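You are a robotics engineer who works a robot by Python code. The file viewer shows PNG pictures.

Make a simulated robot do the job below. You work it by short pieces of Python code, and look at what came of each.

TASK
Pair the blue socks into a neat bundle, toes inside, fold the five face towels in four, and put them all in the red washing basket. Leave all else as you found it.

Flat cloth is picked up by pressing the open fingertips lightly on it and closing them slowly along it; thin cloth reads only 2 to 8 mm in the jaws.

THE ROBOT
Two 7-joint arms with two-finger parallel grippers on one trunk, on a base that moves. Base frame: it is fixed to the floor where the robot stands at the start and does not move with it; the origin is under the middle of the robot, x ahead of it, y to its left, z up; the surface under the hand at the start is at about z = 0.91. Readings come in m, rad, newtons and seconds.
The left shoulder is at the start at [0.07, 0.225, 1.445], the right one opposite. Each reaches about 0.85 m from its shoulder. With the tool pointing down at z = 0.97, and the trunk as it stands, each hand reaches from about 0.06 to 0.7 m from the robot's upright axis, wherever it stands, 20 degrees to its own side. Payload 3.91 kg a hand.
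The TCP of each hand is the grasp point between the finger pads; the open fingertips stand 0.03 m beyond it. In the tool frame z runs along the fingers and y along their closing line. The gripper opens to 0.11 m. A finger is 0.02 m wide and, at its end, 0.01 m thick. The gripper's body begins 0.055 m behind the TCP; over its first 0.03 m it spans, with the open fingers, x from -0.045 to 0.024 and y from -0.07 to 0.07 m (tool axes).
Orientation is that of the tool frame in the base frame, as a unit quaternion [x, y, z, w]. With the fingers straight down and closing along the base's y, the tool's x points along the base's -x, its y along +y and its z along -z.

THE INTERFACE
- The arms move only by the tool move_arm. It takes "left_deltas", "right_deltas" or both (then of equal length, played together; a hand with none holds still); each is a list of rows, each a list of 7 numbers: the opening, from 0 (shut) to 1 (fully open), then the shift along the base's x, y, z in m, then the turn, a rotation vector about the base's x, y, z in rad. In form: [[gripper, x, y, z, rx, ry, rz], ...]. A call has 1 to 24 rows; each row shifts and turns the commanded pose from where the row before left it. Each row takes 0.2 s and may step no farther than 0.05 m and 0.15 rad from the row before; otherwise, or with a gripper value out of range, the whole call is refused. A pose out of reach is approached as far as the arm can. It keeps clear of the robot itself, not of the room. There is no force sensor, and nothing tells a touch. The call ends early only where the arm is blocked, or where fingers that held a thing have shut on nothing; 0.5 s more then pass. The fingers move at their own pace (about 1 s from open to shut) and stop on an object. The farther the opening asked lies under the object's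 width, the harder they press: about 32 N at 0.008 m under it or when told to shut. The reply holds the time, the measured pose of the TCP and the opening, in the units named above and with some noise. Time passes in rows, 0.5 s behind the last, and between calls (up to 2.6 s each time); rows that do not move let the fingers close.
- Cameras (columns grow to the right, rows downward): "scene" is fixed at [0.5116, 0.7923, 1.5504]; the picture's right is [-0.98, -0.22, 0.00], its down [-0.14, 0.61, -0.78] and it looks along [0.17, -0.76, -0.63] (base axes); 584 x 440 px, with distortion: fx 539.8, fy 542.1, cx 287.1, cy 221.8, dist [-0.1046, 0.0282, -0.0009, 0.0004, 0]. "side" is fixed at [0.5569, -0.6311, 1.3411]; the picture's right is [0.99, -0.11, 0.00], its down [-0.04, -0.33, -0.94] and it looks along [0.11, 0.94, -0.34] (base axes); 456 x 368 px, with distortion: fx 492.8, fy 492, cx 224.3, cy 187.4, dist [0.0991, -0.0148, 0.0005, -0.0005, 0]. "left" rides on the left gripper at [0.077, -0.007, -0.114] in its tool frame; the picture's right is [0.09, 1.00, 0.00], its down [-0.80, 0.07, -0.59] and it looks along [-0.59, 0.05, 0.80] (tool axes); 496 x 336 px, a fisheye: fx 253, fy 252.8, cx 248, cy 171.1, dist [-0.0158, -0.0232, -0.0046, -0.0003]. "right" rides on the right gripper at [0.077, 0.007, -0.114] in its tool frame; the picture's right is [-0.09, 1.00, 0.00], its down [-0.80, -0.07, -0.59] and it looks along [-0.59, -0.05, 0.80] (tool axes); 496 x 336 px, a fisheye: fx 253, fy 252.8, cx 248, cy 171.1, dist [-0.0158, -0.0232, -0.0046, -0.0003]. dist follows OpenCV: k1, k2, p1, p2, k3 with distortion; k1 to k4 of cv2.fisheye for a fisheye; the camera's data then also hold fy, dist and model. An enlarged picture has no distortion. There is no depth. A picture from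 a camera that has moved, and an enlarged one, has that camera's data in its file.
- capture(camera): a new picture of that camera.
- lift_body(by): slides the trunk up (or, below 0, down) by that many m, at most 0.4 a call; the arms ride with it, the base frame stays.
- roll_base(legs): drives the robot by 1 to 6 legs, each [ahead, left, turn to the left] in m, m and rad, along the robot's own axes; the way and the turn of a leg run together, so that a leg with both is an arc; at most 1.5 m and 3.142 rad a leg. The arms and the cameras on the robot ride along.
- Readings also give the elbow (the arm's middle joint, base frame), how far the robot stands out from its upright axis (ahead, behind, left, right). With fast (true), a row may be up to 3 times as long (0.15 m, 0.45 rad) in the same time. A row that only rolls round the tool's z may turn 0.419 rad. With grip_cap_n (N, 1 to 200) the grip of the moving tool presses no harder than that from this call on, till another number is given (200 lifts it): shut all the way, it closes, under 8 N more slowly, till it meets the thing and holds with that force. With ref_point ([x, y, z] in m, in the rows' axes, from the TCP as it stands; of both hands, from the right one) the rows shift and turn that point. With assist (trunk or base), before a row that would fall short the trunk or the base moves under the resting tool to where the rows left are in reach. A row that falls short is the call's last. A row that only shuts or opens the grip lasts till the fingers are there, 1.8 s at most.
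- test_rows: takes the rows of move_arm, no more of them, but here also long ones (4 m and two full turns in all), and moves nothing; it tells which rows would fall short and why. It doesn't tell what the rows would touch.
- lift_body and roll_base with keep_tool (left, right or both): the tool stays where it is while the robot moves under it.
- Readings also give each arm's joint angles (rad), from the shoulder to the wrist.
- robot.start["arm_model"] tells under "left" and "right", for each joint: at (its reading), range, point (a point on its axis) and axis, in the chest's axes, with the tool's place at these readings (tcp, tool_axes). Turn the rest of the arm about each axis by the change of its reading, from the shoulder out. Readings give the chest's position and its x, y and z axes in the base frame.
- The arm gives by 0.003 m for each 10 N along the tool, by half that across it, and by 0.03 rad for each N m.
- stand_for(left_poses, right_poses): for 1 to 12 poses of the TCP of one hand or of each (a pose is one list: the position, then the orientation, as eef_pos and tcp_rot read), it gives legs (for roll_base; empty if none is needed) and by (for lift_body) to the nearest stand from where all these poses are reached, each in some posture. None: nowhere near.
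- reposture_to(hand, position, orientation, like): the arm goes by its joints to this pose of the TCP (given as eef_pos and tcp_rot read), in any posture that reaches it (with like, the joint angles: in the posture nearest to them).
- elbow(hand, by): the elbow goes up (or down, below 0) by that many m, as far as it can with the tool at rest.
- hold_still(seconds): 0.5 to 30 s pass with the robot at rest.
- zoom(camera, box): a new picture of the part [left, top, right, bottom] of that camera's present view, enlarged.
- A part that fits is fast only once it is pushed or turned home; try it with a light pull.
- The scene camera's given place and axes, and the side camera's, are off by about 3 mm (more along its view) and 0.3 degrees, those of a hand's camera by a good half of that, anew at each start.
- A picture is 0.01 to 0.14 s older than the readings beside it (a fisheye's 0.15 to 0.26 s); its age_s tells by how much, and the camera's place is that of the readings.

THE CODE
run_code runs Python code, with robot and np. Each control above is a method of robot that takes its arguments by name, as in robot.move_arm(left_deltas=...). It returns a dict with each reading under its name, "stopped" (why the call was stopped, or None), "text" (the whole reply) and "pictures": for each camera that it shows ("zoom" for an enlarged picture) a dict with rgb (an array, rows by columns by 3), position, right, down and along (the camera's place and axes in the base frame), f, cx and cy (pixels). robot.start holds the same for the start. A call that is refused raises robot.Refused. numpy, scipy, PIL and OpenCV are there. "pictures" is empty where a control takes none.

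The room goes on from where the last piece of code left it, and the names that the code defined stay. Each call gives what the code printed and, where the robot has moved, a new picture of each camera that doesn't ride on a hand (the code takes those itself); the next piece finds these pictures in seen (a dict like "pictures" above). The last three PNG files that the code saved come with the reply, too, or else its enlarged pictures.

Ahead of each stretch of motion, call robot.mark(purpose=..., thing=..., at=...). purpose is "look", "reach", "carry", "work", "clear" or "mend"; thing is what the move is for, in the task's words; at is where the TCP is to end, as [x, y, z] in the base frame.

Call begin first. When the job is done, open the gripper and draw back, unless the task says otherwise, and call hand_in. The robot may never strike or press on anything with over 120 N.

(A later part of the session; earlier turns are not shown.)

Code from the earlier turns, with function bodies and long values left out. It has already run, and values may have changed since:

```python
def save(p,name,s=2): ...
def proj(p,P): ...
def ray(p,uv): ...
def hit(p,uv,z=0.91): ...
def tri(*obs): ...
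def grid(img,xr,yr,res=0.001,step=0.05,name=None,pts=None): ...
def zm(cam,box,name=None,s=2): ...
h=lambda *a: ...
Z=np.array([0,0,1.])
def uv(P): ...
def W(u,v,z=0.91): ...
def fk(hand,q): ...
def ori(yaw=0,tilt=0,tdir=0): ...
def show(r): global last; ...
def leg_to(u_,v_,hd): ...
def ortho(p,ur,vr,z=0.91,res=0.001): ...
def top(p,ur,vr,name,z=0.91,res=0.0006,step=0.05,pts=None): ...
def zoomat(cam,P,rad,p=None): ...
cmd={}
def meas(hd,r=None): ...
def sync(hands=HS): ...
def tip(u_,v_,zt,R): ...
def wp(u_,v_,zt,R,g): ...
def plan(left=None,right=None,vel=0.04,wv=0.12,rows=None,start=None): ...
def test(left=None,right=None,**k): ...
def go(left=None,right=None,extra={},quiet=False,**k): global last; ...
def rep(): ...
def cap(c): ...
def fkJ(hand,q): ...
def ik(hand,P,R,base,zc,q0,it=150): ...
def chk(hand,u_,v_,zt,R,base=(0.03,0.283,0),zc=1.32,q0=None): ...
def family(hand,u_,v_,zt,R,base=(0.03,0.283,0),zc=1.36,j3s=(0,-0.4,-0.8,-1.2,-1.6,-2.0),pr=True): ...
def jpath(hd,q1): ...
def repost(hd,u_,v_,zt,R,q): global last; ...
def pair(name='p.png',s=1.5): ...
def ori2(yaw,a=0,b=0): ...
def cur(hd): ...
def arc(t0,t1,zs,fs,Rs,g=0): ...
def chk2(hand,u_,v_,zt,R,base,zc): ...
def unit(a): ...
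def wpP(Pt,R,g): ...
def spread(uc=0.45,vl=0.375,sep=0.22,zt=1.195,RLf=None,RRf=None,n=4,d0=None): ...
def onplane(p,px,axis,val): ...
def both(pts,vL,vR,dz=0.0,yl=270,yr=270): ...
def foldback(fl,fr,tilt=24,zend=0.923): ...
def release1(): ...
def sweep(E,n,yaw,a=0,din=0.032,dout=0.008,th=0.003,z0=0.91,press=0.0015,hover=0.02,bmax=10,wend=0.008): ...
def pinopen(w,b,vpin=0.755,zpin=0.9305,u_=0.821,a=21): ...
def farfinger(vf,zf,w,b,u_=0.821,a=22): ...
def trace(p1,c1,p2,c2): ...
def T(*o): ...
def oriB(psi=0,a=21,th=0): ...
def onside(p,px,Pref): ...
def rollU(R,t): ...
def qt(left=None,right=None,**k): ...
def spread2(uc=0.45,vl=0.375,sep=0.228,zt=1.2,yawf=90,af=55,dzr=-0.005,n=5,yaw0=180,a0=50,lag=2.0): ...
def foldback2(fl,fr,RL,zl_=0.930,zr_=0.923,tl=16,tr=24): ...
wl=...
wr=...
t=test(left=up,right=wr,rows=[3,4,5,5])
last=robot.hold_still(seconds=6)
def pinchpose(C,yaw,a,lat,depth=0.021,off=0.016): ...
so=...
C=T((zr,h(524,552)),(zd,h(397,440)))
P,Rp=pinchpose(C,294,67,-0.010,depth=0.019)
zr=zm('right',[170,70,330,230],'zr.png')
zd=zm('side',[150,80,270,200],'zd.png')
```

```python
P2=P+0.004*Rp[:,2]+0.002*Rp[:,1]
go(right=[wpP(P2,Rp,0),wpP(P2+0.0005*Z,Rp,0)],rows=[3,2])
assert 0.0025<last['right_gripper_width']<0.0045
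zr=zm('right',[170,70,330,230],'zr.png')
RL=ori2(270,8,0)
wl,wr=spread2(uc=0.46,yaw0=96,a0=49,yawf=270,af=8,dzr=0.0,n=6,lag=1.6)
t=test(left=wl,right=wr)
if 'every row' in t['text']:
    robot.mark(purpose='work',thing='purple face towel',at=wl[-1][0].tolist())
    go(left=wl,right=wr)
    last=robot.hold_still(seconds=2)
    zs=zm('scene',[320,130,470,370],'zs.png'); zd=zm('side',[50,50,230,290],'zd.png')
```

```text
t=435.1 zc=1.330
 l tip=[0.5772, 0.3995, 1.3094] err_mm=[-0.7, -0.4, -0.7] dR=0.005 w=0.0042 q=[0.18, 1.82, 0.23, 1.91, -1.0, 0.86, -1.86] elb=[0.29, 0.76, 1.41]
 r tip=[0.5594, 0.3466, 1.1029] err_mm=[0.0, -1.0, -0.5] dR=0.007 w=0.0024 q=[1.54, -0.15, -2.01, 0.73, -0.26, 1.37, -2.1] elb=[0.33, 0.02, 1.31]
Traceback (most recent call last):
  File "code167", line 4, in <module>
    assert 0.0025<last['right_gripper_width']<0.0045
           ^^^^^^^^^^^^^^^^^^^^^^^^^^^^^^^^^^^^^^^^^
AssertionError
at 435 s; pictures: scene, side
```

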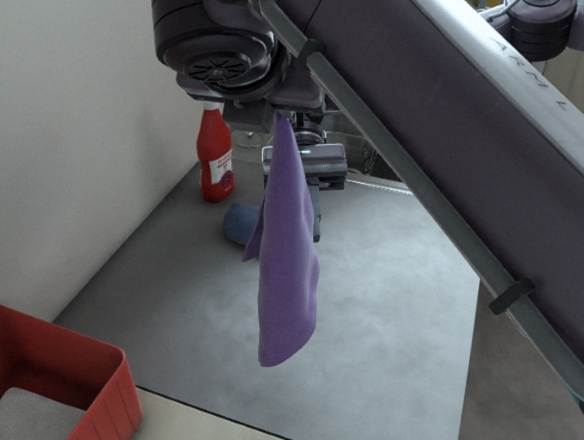

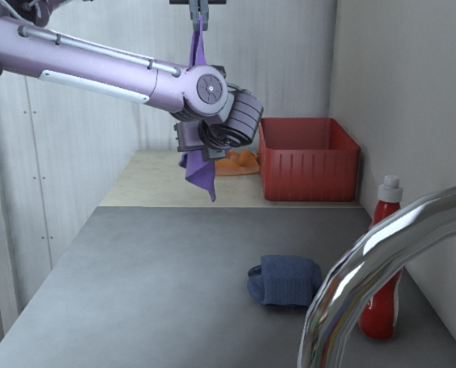

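```python
zr=zm('right',[190,100,310,220],'zr.png')
RL=ori2(270,8,0)
wl,wr=spread2(uc=0.46,yaw0=96,a0=49,yawf=270,af=8,dzr=0.0,n=6,lag=1.6)
t=test(left=wl,right=wr)
```

```text
N 28 every row is in reach
at 436 s; pictures: scene, side, zr.png
```

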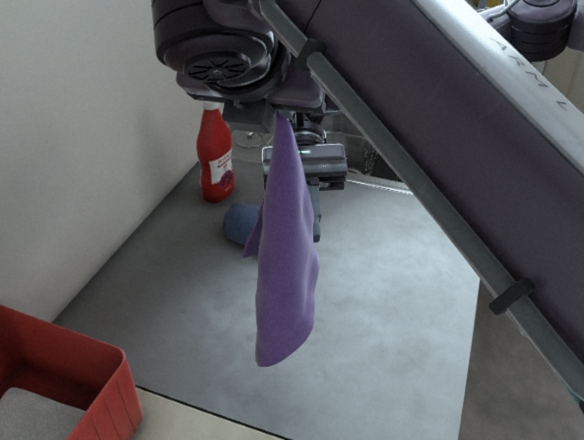

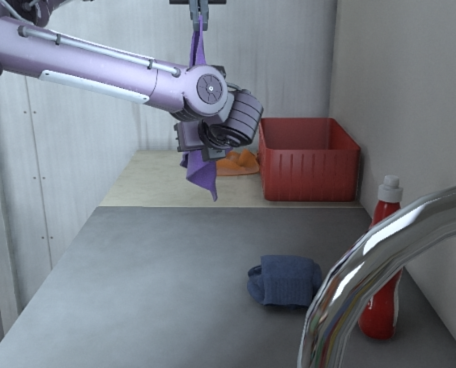

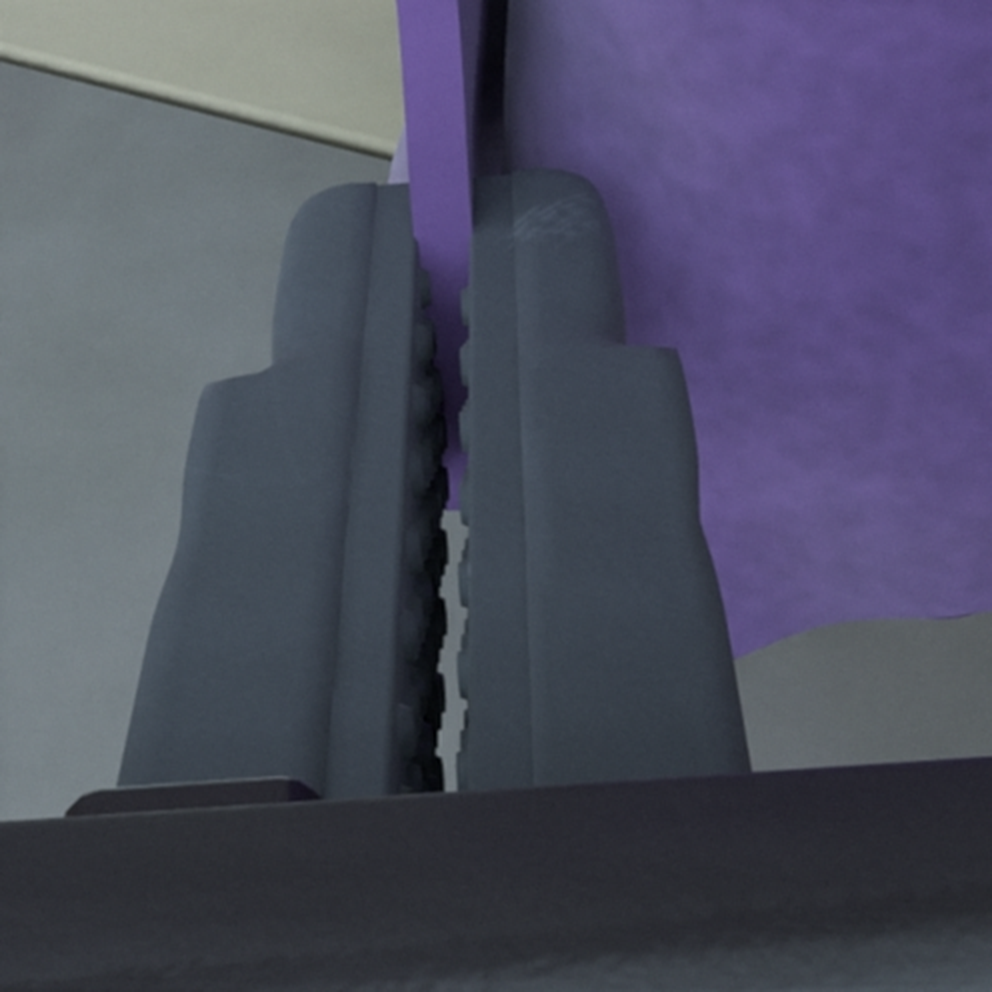

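```python
robot.mark(purpose='work',thing='purple face towel',at=wl[-1][0].tolist())
go(left=wl,right=wr)
last=robot.hold_still(seconds=2)
zs=zm('scene',[320,130,470,370],'zs.png'); zd=zm('side',[50,50,230,290],'zd.png'); pl,pr=pair('p.png')
```

```text
t=443.1 zc=1.330
 l tip=[0.4585, 0.3748, 1.1993] err_mm=[-1.5, -0.3, -0.7] dR=0.003 w=0.0042 q=[-0.4, 2.5, 0.81, 2.2, -1.3, 0.75, 1.6] elb=[0.34, 0.61, 1.56]
 r tip=[0.4583, 0.1463, 1.1998] err_mm=[-1.5, -0.4, -0.2] dR=0.008 w=0.0024 q=[2.52, 0.1, -2.17, 1.74, -0.94, 0.85, -1.87] elb=[0.2, -0.01, 1.57]
at 446 s; pictures: scene, side, zs.png, zd.png, p.png
```

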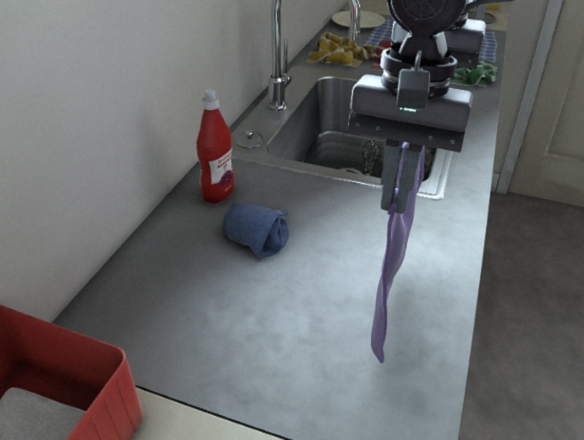

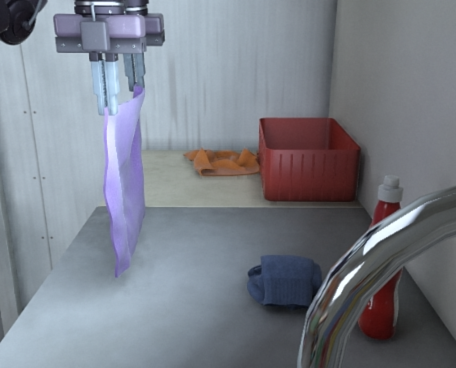

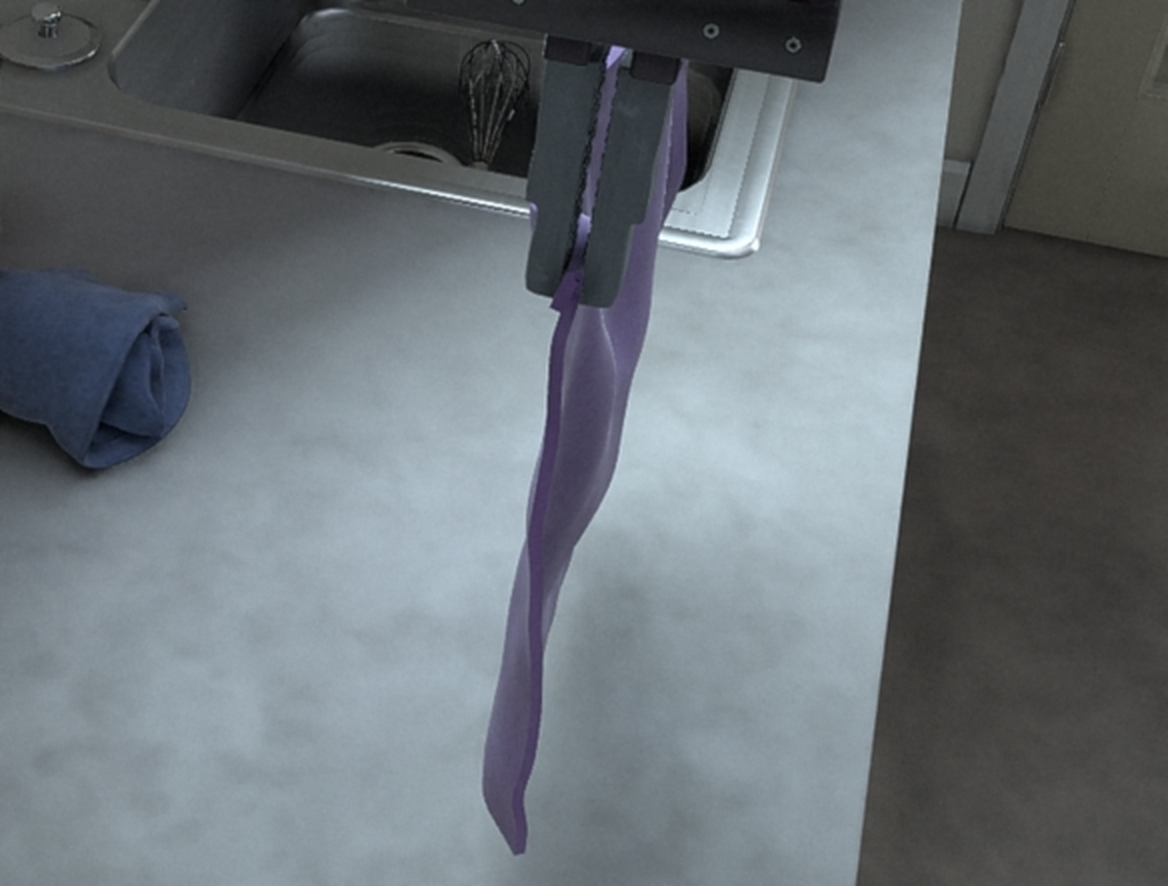

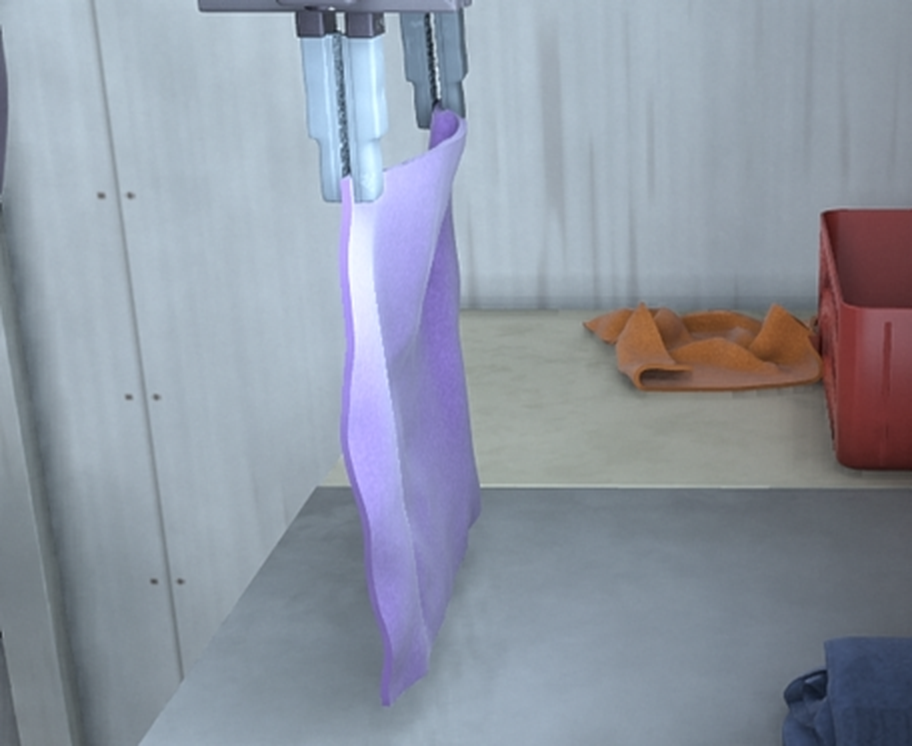

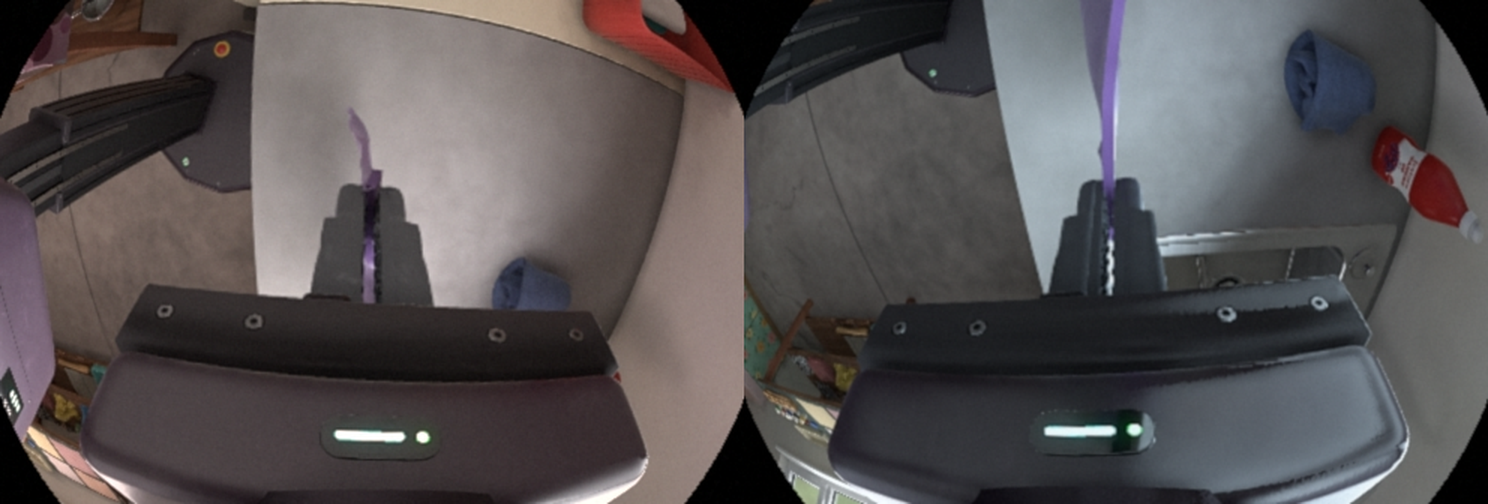

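```python
l2=[wp(0.469,0.381,1.168,RL,0),wp(0.505,0.385,1.131,RL,0),wp(0.615,0.385,1.031,rollU(RL,8),0)]
r2=[wp(0.469,0.146,1.170,ori(270),0),wp(0.505,0.146,1.133,ori(270),0),wp(0.615,0.146,1.034,ori(270,11,0),0)]
t=test(left=l2,right=r2,rows=[3,3,5])
if 'every row' in t['text']:
    go(left=l2,right=r2,rows=[3,3,5])
    pl,pr=pair('p.png'); zd=zm('side',[90,130,290,300],'zd.png'); zs=zm('scene',[240,200,420,400],'zs.png')
```

```text
N 11 every row is in reach
t=449.5 zc=1.331
 l tip=[0.6151, 0.3838, 1.0294] err_mm=[0.1, -1.2, -1.6] dR=0.002 w=0.0042 q=[-1.0, 2.51, 0.73, 1.78, -1.13, 0.18, 1.38] elb=[0.45, 0.57, 1.45]
 r tip=[0.6158, 0.1444, 1.0324] err_mm=[0.8, -1.5, -1.6] dR=0.004 w=0.0024 q=[1.93, -0.11, -2.24, 1.18, -0.91, 0.42, -2.1] elb=[0.31, 0.01, 1.42]
at 450 s; pictures: scene, side, p.png, zd.png, zs.png
```

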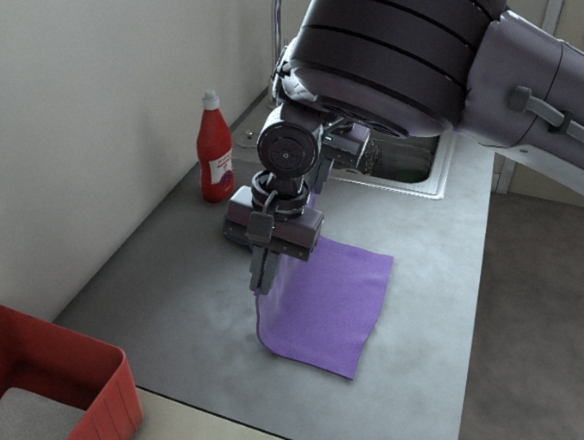

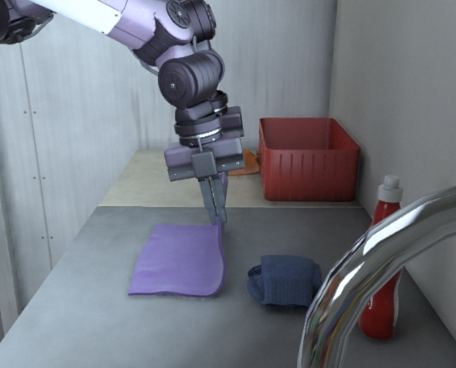

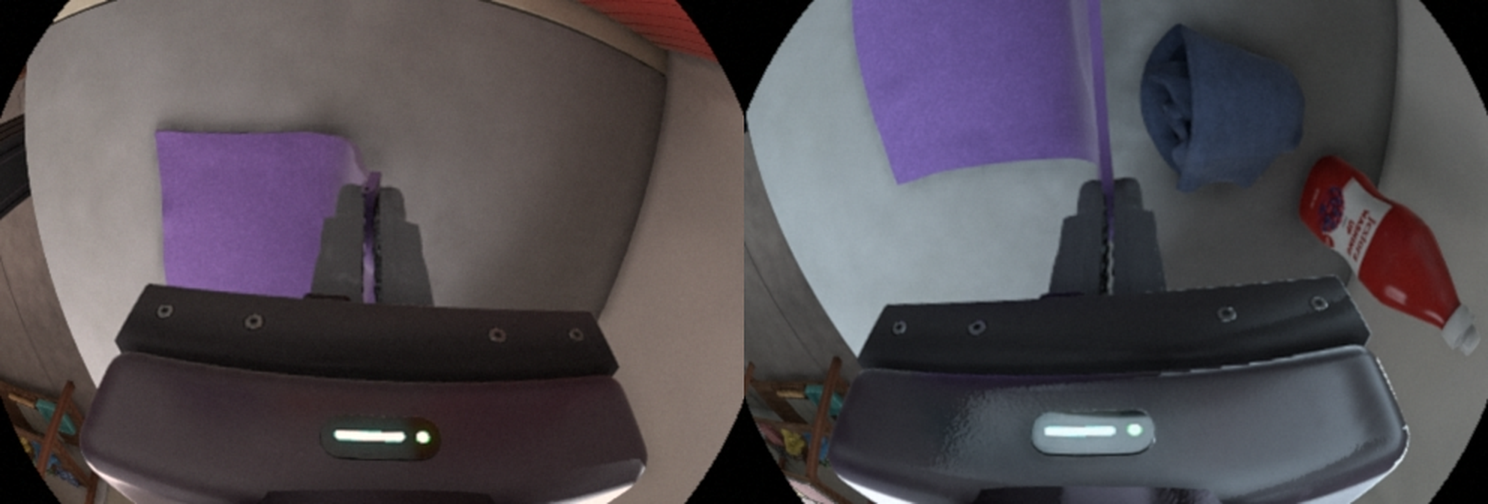

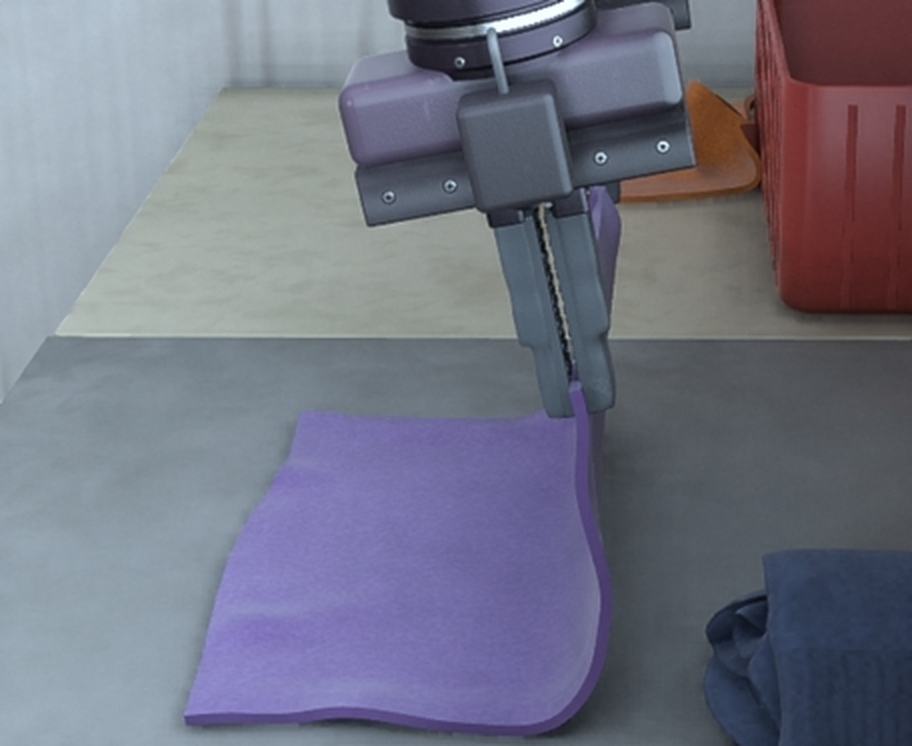

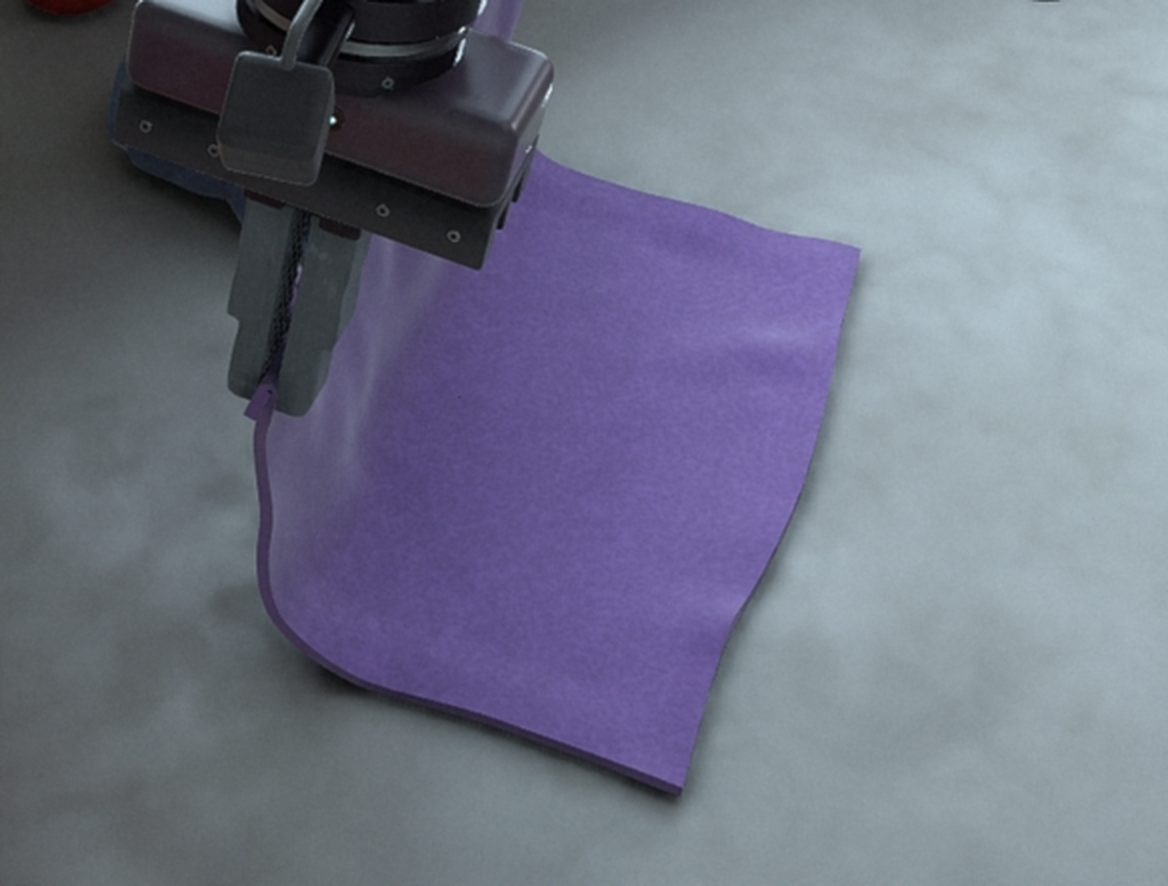

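```python
cm=np.mean([uv(hit(zd,h(185,716),0.913)),uv(hit(pr,np.array([(898-744)/1.5,183/1.5]),0.913)),uv(hit(zs,h(861,249),0.913))],0)
cp=np.mean([uv(hit(pl,np.array([156/1.5,131/1.5]),0.913)),uv(hit(zs,h(682,791),0.913))],0); print(cm,cp)
fr=(cm[0]+0.018,cm[1]+0.009); fl=(cp[0]+0.022,fr[1]+0.239); print(fr,fl)
for tl in (24,16,8):
    wl,wr=foldback2(fl,fr,RL,zl_=0.924,zr_=0.923,tl=tl,tr=24)
    print(tl,qt(left=wl,right=wr,rows=[2,3,4])[:250])
```

```text
[0.4693 0.1326 0.913 ] [0.473  0.3993 0.913 ]
(np.float64(0.4872634957760696), np.float64(0.14162325263947514)) (np.float64(0.4949865169314041), np.float64(0.38062325263947516))
24 left hand would fall short: row 7, 8, 9 (row 7: joint 1, 2 at its end (1 is at the shoulder); short by 0.01 m and 0.017 rad; another posture of the arm reaches the last pose; with assist the robot looks for a place from which the rows are in reach)
16 left hand would fall short: row 8, 9 (row 8: joint 1, 2 at its end (1 is at the shoulder); short by 0.009 m and 0.0 rad; another posture of the arm reaches the last pose; with assist the robot looks for a place from which the rows are in reach)
8 left hand would fall short: row 9 (row 9: joint 1, 2 at its end (1 is at the shoulder); short by 0.013 m and 0.0 rad; another posture of the arm reaches the last pose; with assist the robot looks for a place from which the rows are in reach)
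at 450 s; pictures: scene, side
```

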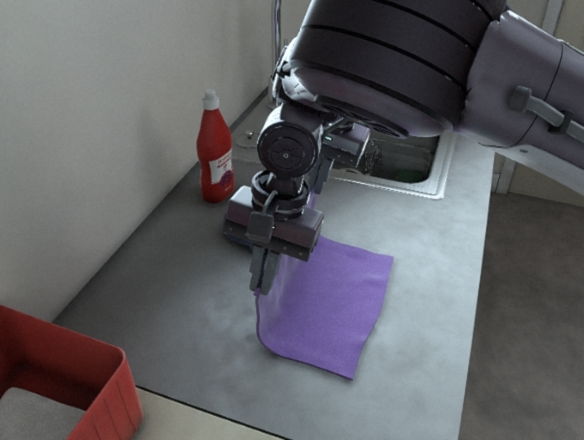

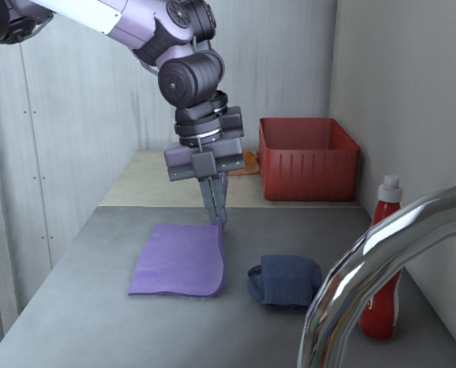

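```python
for a_ in (8,0,-10,-20,18):
  for tl in (20,10,0):
    wl,wr=foldback2(fl,fr,ori2(270,a_,0),zl_=0.925,zr_=0.923,tl=tl,tr=24)
    print(a_,tl,qt(left=wl,right=wr,rows=[2,3,4])[:125])
```

```text
8 20 left hand would fall short: row 8, 9 (row 8: joint 1, 2 at its end (1 is at the shoulder); short by 0.016 m and 0.017 rad; an
8 10 left hand would fall short: row 9 (row 9: joint 1, 2 at its end (1 is at the shoulder); short by 0.014 m and 0.0 rad; another
8 0 left hand would fall short: row 9 (row 9: joint 1, 2 at its end (1 is at the shoulder); short by 0.009 m and 0.0 rad; another
0 20 every row is in reach
0 10 every row is in reach
0 0 every row is in reach
-10 20 every row is in reach
-10 10 every row is in reach
-10 0 every row is in reach
-20 20 every row is in reach
-20 10 every row is in reach
-20 0 every row is in reach
18 20 left hand would fall short: row 2, 4, 5, 6, 7, 8, 9 (row 2: joint 1, 2 at its end (1 is at the shoulder); short by 0.004 m an
18 10 left hand would fall short: row 2, 5, 6, 7, 8, 9 (row 2: joint 1, 2 at its end (1 is at the shoulder); short by 0.006 m and 0
18 0 left hand would fall short: row 2, 5, 6, 7, 8, 9 (row 2: joint 1, 2 at its end (1 is at the shoulder); short by 0.01 m and 0.
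at 450 s; pictures: scene, side
```

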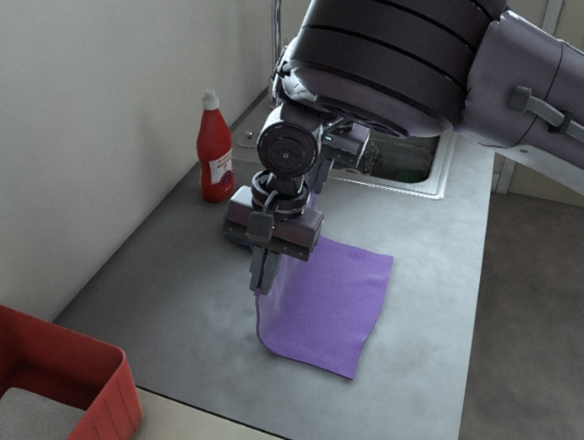

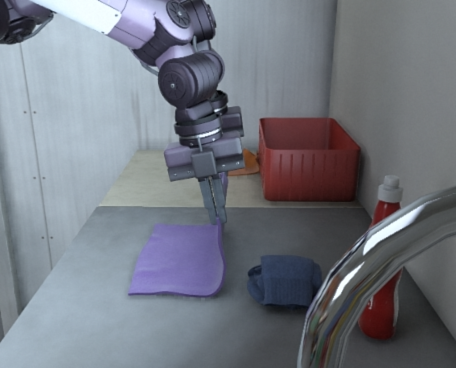

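```python
RL=ori2(270,-3,0)
wl,wr=foldback2(fl,fr,RL,zl_=0.924,zr_=0.923,tl=20,tr=24)
assert 'every row' in qt(left=wl,right=wr,rows=[2,3,4])
go(left=wl,right=wr,rows=[2,3,4])
zd=zm('side',[90,170,250,310],'zd0.png')
cl=cur('left');cr=cur('right'); RLe=cmd['left'][1]
wl=[wp(cl[0]-0.003,cl[1],0.933,RLe,0.036),wp(cl[0]-0.012,cl[1],0.962,rollU(RL,18),0.048),wp(0.495,0.395,1.0,rollU(ori2(250,0,0),16),0.054),wp(0.51,0.41,1.03,rollU(ori2(225,0,0),16),0.054)]
wr=[wp(cr[0]-0.003,cr[1],0.932,ori(270,24,0),0.036),wp(cr[0]-0.012,cr[1],0.96,ori(270,20,0),0.048),wp(0.48,0.09,1.03,ori2(266,35,0),0.048),wp(0.50,0.07,1.08,ori2(262,68,0),0.048)]
t=test(left=wl,right=wr,rows=[3,2,6,5])
if 'every row' in t['text']:
    robot.mark(purpose='clear',thing='purple face towel',at=wl[-1][0].tolist())
    go(left=wl,right=wr,rows=[3,2,6,5])
    pl,pr=pair('p.png'); zs=zm('scene',[240,200,420,400],'zs.png')
```

```text
t=452.4 zc=1.330
 l tip=[0.4947, 0.3798, 0.9226] err_mm=[-0.3, -0.9, -1.4] dR=0.003 w=0.0042 q=[-1.16, 2.4, 0.53, 2.24, -0.74, -0.53, 1.59] elb=[0.45, 0.59, 1.41]
 r tip=[0.4874, 0.1405, 0.9227] err_mm=[0.2, -1.0, -0.2] dR=0.006 w=0.0024 q=[1.75, 0.19, -2.23, 1.83, -0.79, -0.38, -1.92] elb=[0.29, -0.08, 1.37]
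N 16 every row is in reach
t=456.7 zc=1.330
 l tip=[0.5092, 0.408, 1.0289] err_mm=[-0.8, -2.0, -1.1] dR=0.002 w=0.0528 q=[-0.68, 2.31, 0.45, 2.36, -0.94, -0.13, 0.81] elb=[0.39, 0.64, 1.48]
 r tip=[0.4999, 0.0698, 1.0798] err_mm=[0.0, -0.2, -0.1] dR=0.003 w=0.0483 q=[1.53, 0.86, -1.9, 1.51, -0.4, 0.98, -2.24] elb=[0.16, -0.21, 1.32]
at 457 s; pictures: scene, side, zd0.png, p.png, zs.png
```

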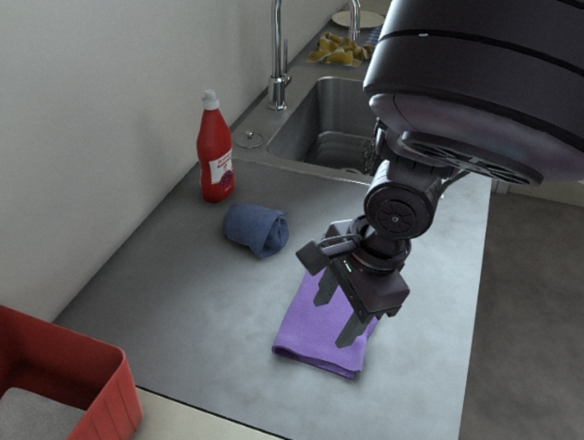

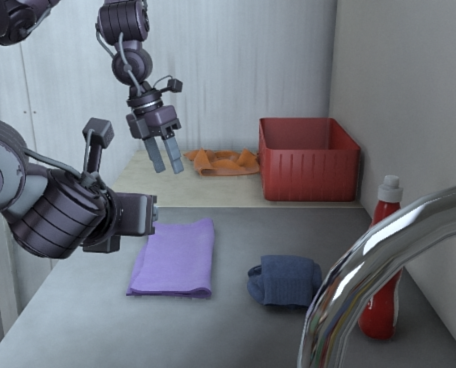

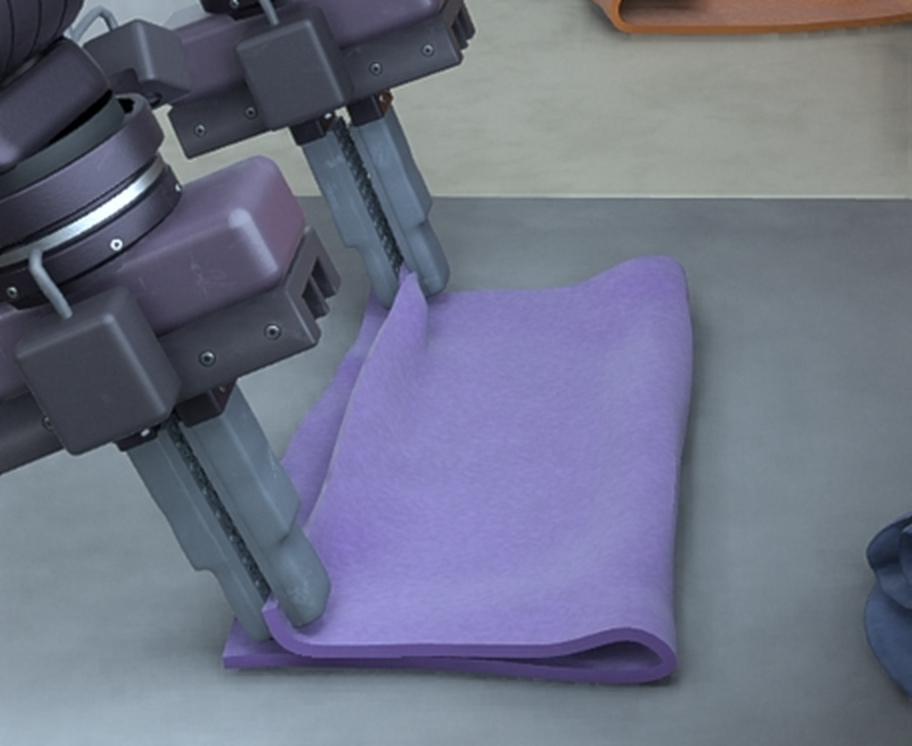

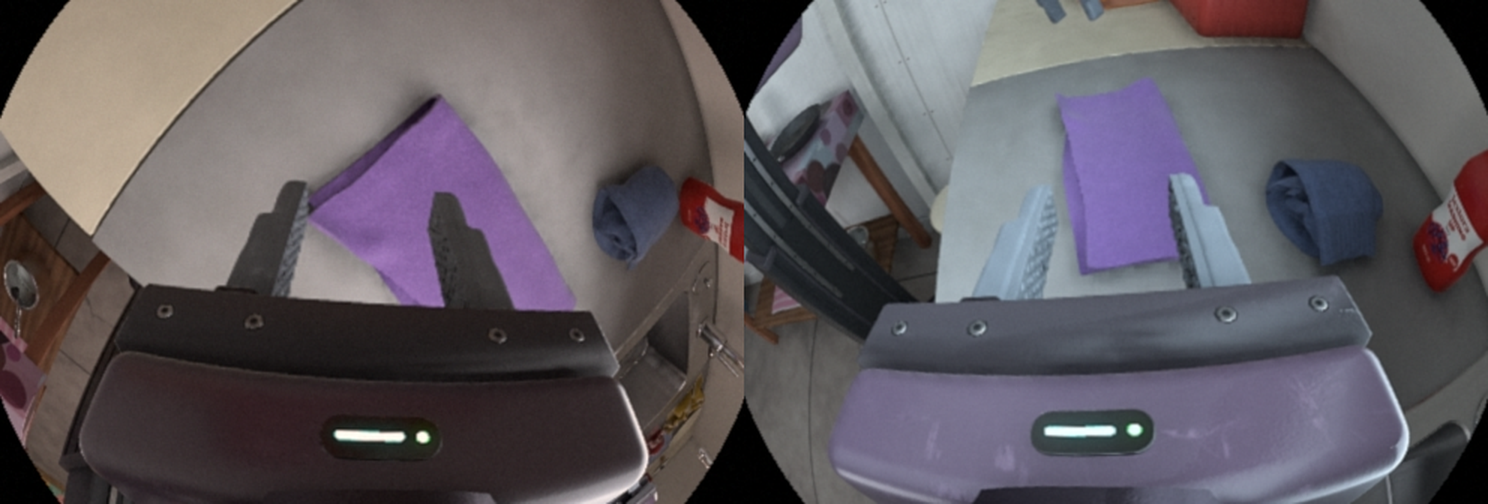

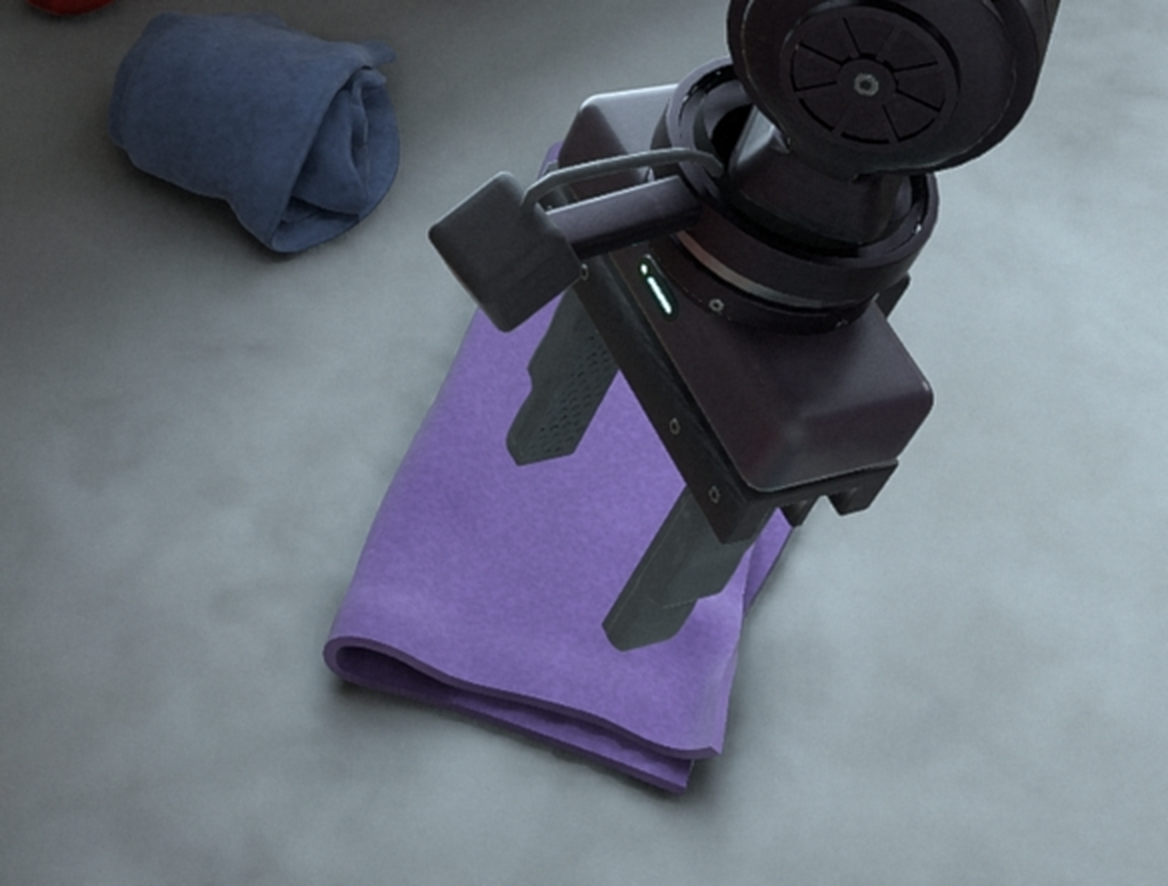

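```python
top(pl,(0.42,0.66),(0.08,0.48),'t.png',z=0.916,res=0.0004)
ws=sweep((0.535,0.40),(0,-1),180,a=21,din=0.046,th=0.007)
print(qt(left=[wp(0.53,0.395,0.985,ori2(185,20,2),0.054)]+ws)[:300])
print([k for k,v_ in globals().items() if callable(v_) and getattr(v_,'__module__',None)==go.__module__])
print({k:(np.round(v_,3).tolist() if not isinstance(v_,(str,dict,type(None))) else '') for k,v_ in last.items() if 'chest' in k})
```

```text
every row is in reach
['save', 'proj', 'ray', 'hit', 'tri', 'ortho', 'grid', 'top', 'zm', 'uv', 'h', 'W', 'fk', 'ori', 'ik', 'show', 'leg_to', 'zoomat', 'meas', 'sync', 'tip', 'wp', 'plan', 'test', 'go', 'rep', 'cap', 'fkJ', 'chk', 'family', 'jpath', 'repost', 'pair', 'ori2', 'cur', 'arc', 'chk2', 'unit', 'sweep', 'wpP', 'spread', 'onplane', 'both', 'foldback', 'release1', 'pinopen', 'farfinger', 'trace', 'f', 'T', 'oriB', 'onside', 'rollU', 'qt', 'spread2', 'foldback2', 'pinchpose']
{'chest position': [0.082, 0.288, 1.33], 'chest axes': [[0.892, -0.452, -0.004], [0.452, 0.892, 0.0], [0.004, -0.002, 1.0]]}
at 457 s; pictures: scene, side, t.png
```

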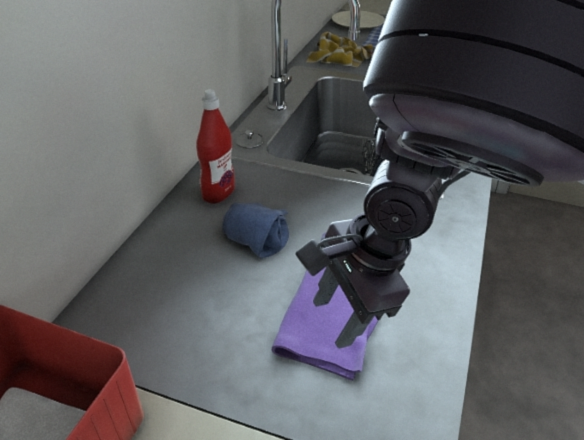

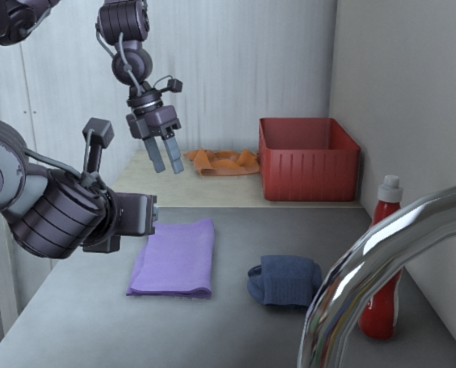

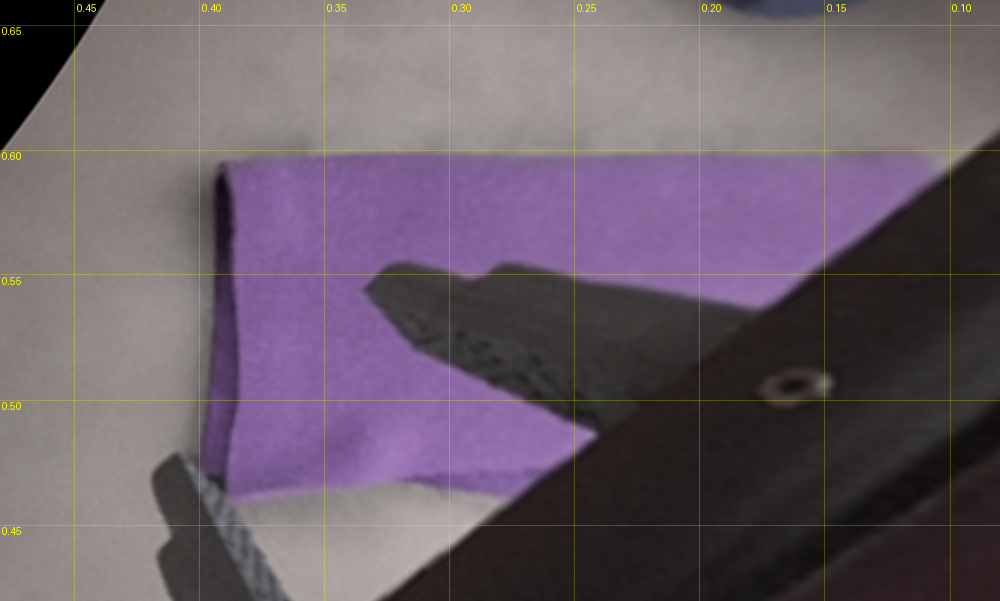

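```python
up=[wp(0.537,0.35,0.99,ori2(180,21,4),0),wp(0.555,0.34,1.11,oriB(0,21,0),0),wp(0.60,0.38,1.23,oriB(0,21,0),0),wp(0.66,0.47,1.305,oriB(0,21,0),0)]
lay=[wp(0.735,0.545,1.32,oriB(2,26,0),0),wp(0.795,0.66,1.30,oriB(2,29,-2),0),wp(0.812,0.745,1.215,oriB(2,25,-5),0),wp(0.816,0.765,1.165,oriB(2,23,-7),0),wp(0.818,0.80,1.125,oriB(2,23,-10),0),wp(0.819,0.855,1.07,oriB(0,23,-14),0)]
fb=[wp(0.82,0.84,1.035,oriB(0,22,-15),0),wp(0.82,0.815,1.0,oriB(0,21,-18),0),wp(0.82,0.785,0.955,oriB(0,21,-20),0)]
print(qt(left=[wp(0.53,0.395,0.985,ori2(185,20,2),0.054)]+ws+up+lay+fb)[:400])
```

```text
left hand would fall short: row 18, 19 (row 18: joint 1 at its end (1 is at the shoulder); short by 0.044 m and 0.035 rad; another posture of the arm reaches the last pose; with assist the robot looks for a place from which the rows are in reach)
at 457 s; pictures: scene, side
```

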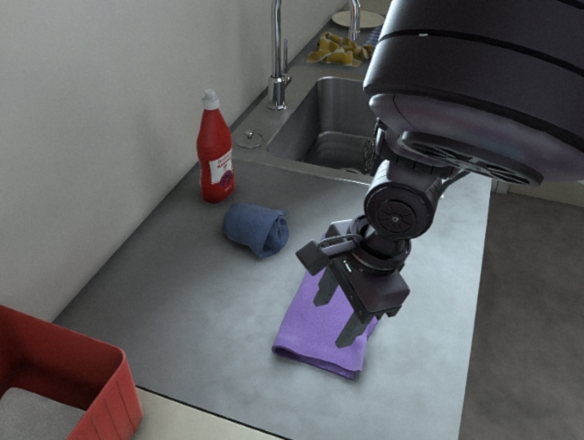

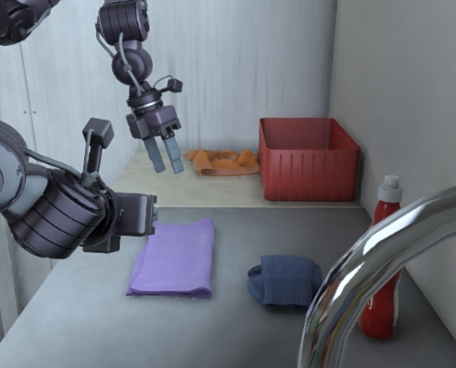

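```python
qn=np.array([1.52,1.25,-1.76,2.2,-1.17,-0.5,-0.44])
jpath('left',qn)
```

```text
[0.5051 0.4072 1.0323] zaxis [ 0.28 -0.   -0.96] wrist [0.43 0.41 1.32] elb [0.39 0.64 1.48]
   [0.544  0.48   1.0551] zaxis [ 0.37  0.06 -0.93] wrist [0.45 0.46 1.33] elb [0.35 0.68 1.48]
   [0.5551 0.5313 1.0602] zaxis [ 0.4   0.09 -0.91] wrist [0.45 0.51 1.33] elb [0.31 0.72 1.46]
   [0.5525 0.5522 1.0475] zaxis [ 0.4   0.07 -0.91] wrist [0.45 0.54 1.32] elb [0.28 0.75 1.43]
   [0.5469 0.5422 1.0256] zaxis [ 0.38  0.01 -0.92] wrist [0.45 0.55 1.3 ] elb [0.28 0.76 1.38]
   [0.5429 0.5087 1.005 ] zaxis [ 0.36 -0.06 -0.93] wrist [0.46 0.54 1.28] elb [0.29 0.76 1.34]
   [0.5414 0.4652 0.9922] zaxis [ 0.35 -0.11 -0.93] wrist [0.46 0.51 1.27] elb [0.31 0.75 1.32]
   [0.5436 0.4263 0.9886] zaxis [ 0.35 -0.12 -0.93] wrist [0.47 0.48 1.26] elb [0.35 0.73 1.31]
   [0.5533 0.4042 0.9937] zaxis [ 0.39 -0.08 -0.92] wrist [0.47 0.44 1.27] elb [0.38 0.71 1.32]
at 457 s; pictures: none, as the robot has not moved
```

```python
robot.mark(purpose='reach',thing='purple face towel',at=wp(0.537,0.353,0.917,ori2(180,21,10),0)[0].tolist())
r=repost('left',0.537,0.378,0.99,ori2(180,21,4),qn); rep()
zl=zm('left',[190,40,330,210],'zl.png'); top(zl,(0.44,0.64),(0.28,0.46),'t.png',z=0.914,res=0.00025,step=0.02)
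pl=cap('left'); top(pl,(0.42,0.66),(0.08,0.48),'t2.png',z=0.916,res=0.0004)
```

```text
None []
t=462.4 zc=1.331
 l tip=[0.5369, 0.3778, 0.9899] err_mm=[0.0, -0.1, -0.0] dR=0.007 w=0.0528 q=[1.66, 1.11, -1.91, 2.22, -1.2, -0.48, -0.19] elb=[0.41, 0.68, 1.34]
 r tip=[0.4996, 0.0697, 1.0799] err_mm=[-0.3, -0.3, -0.0] dR=0.003 w=0.0483 q=[1.53, 0.86, -1.9, 1.51, -0.4, 0.98, -2.24] elb=[0.16, -0.21, 1.32]
at 462 s; pictures: scene, side, zl.png, t.png, t2.png
```

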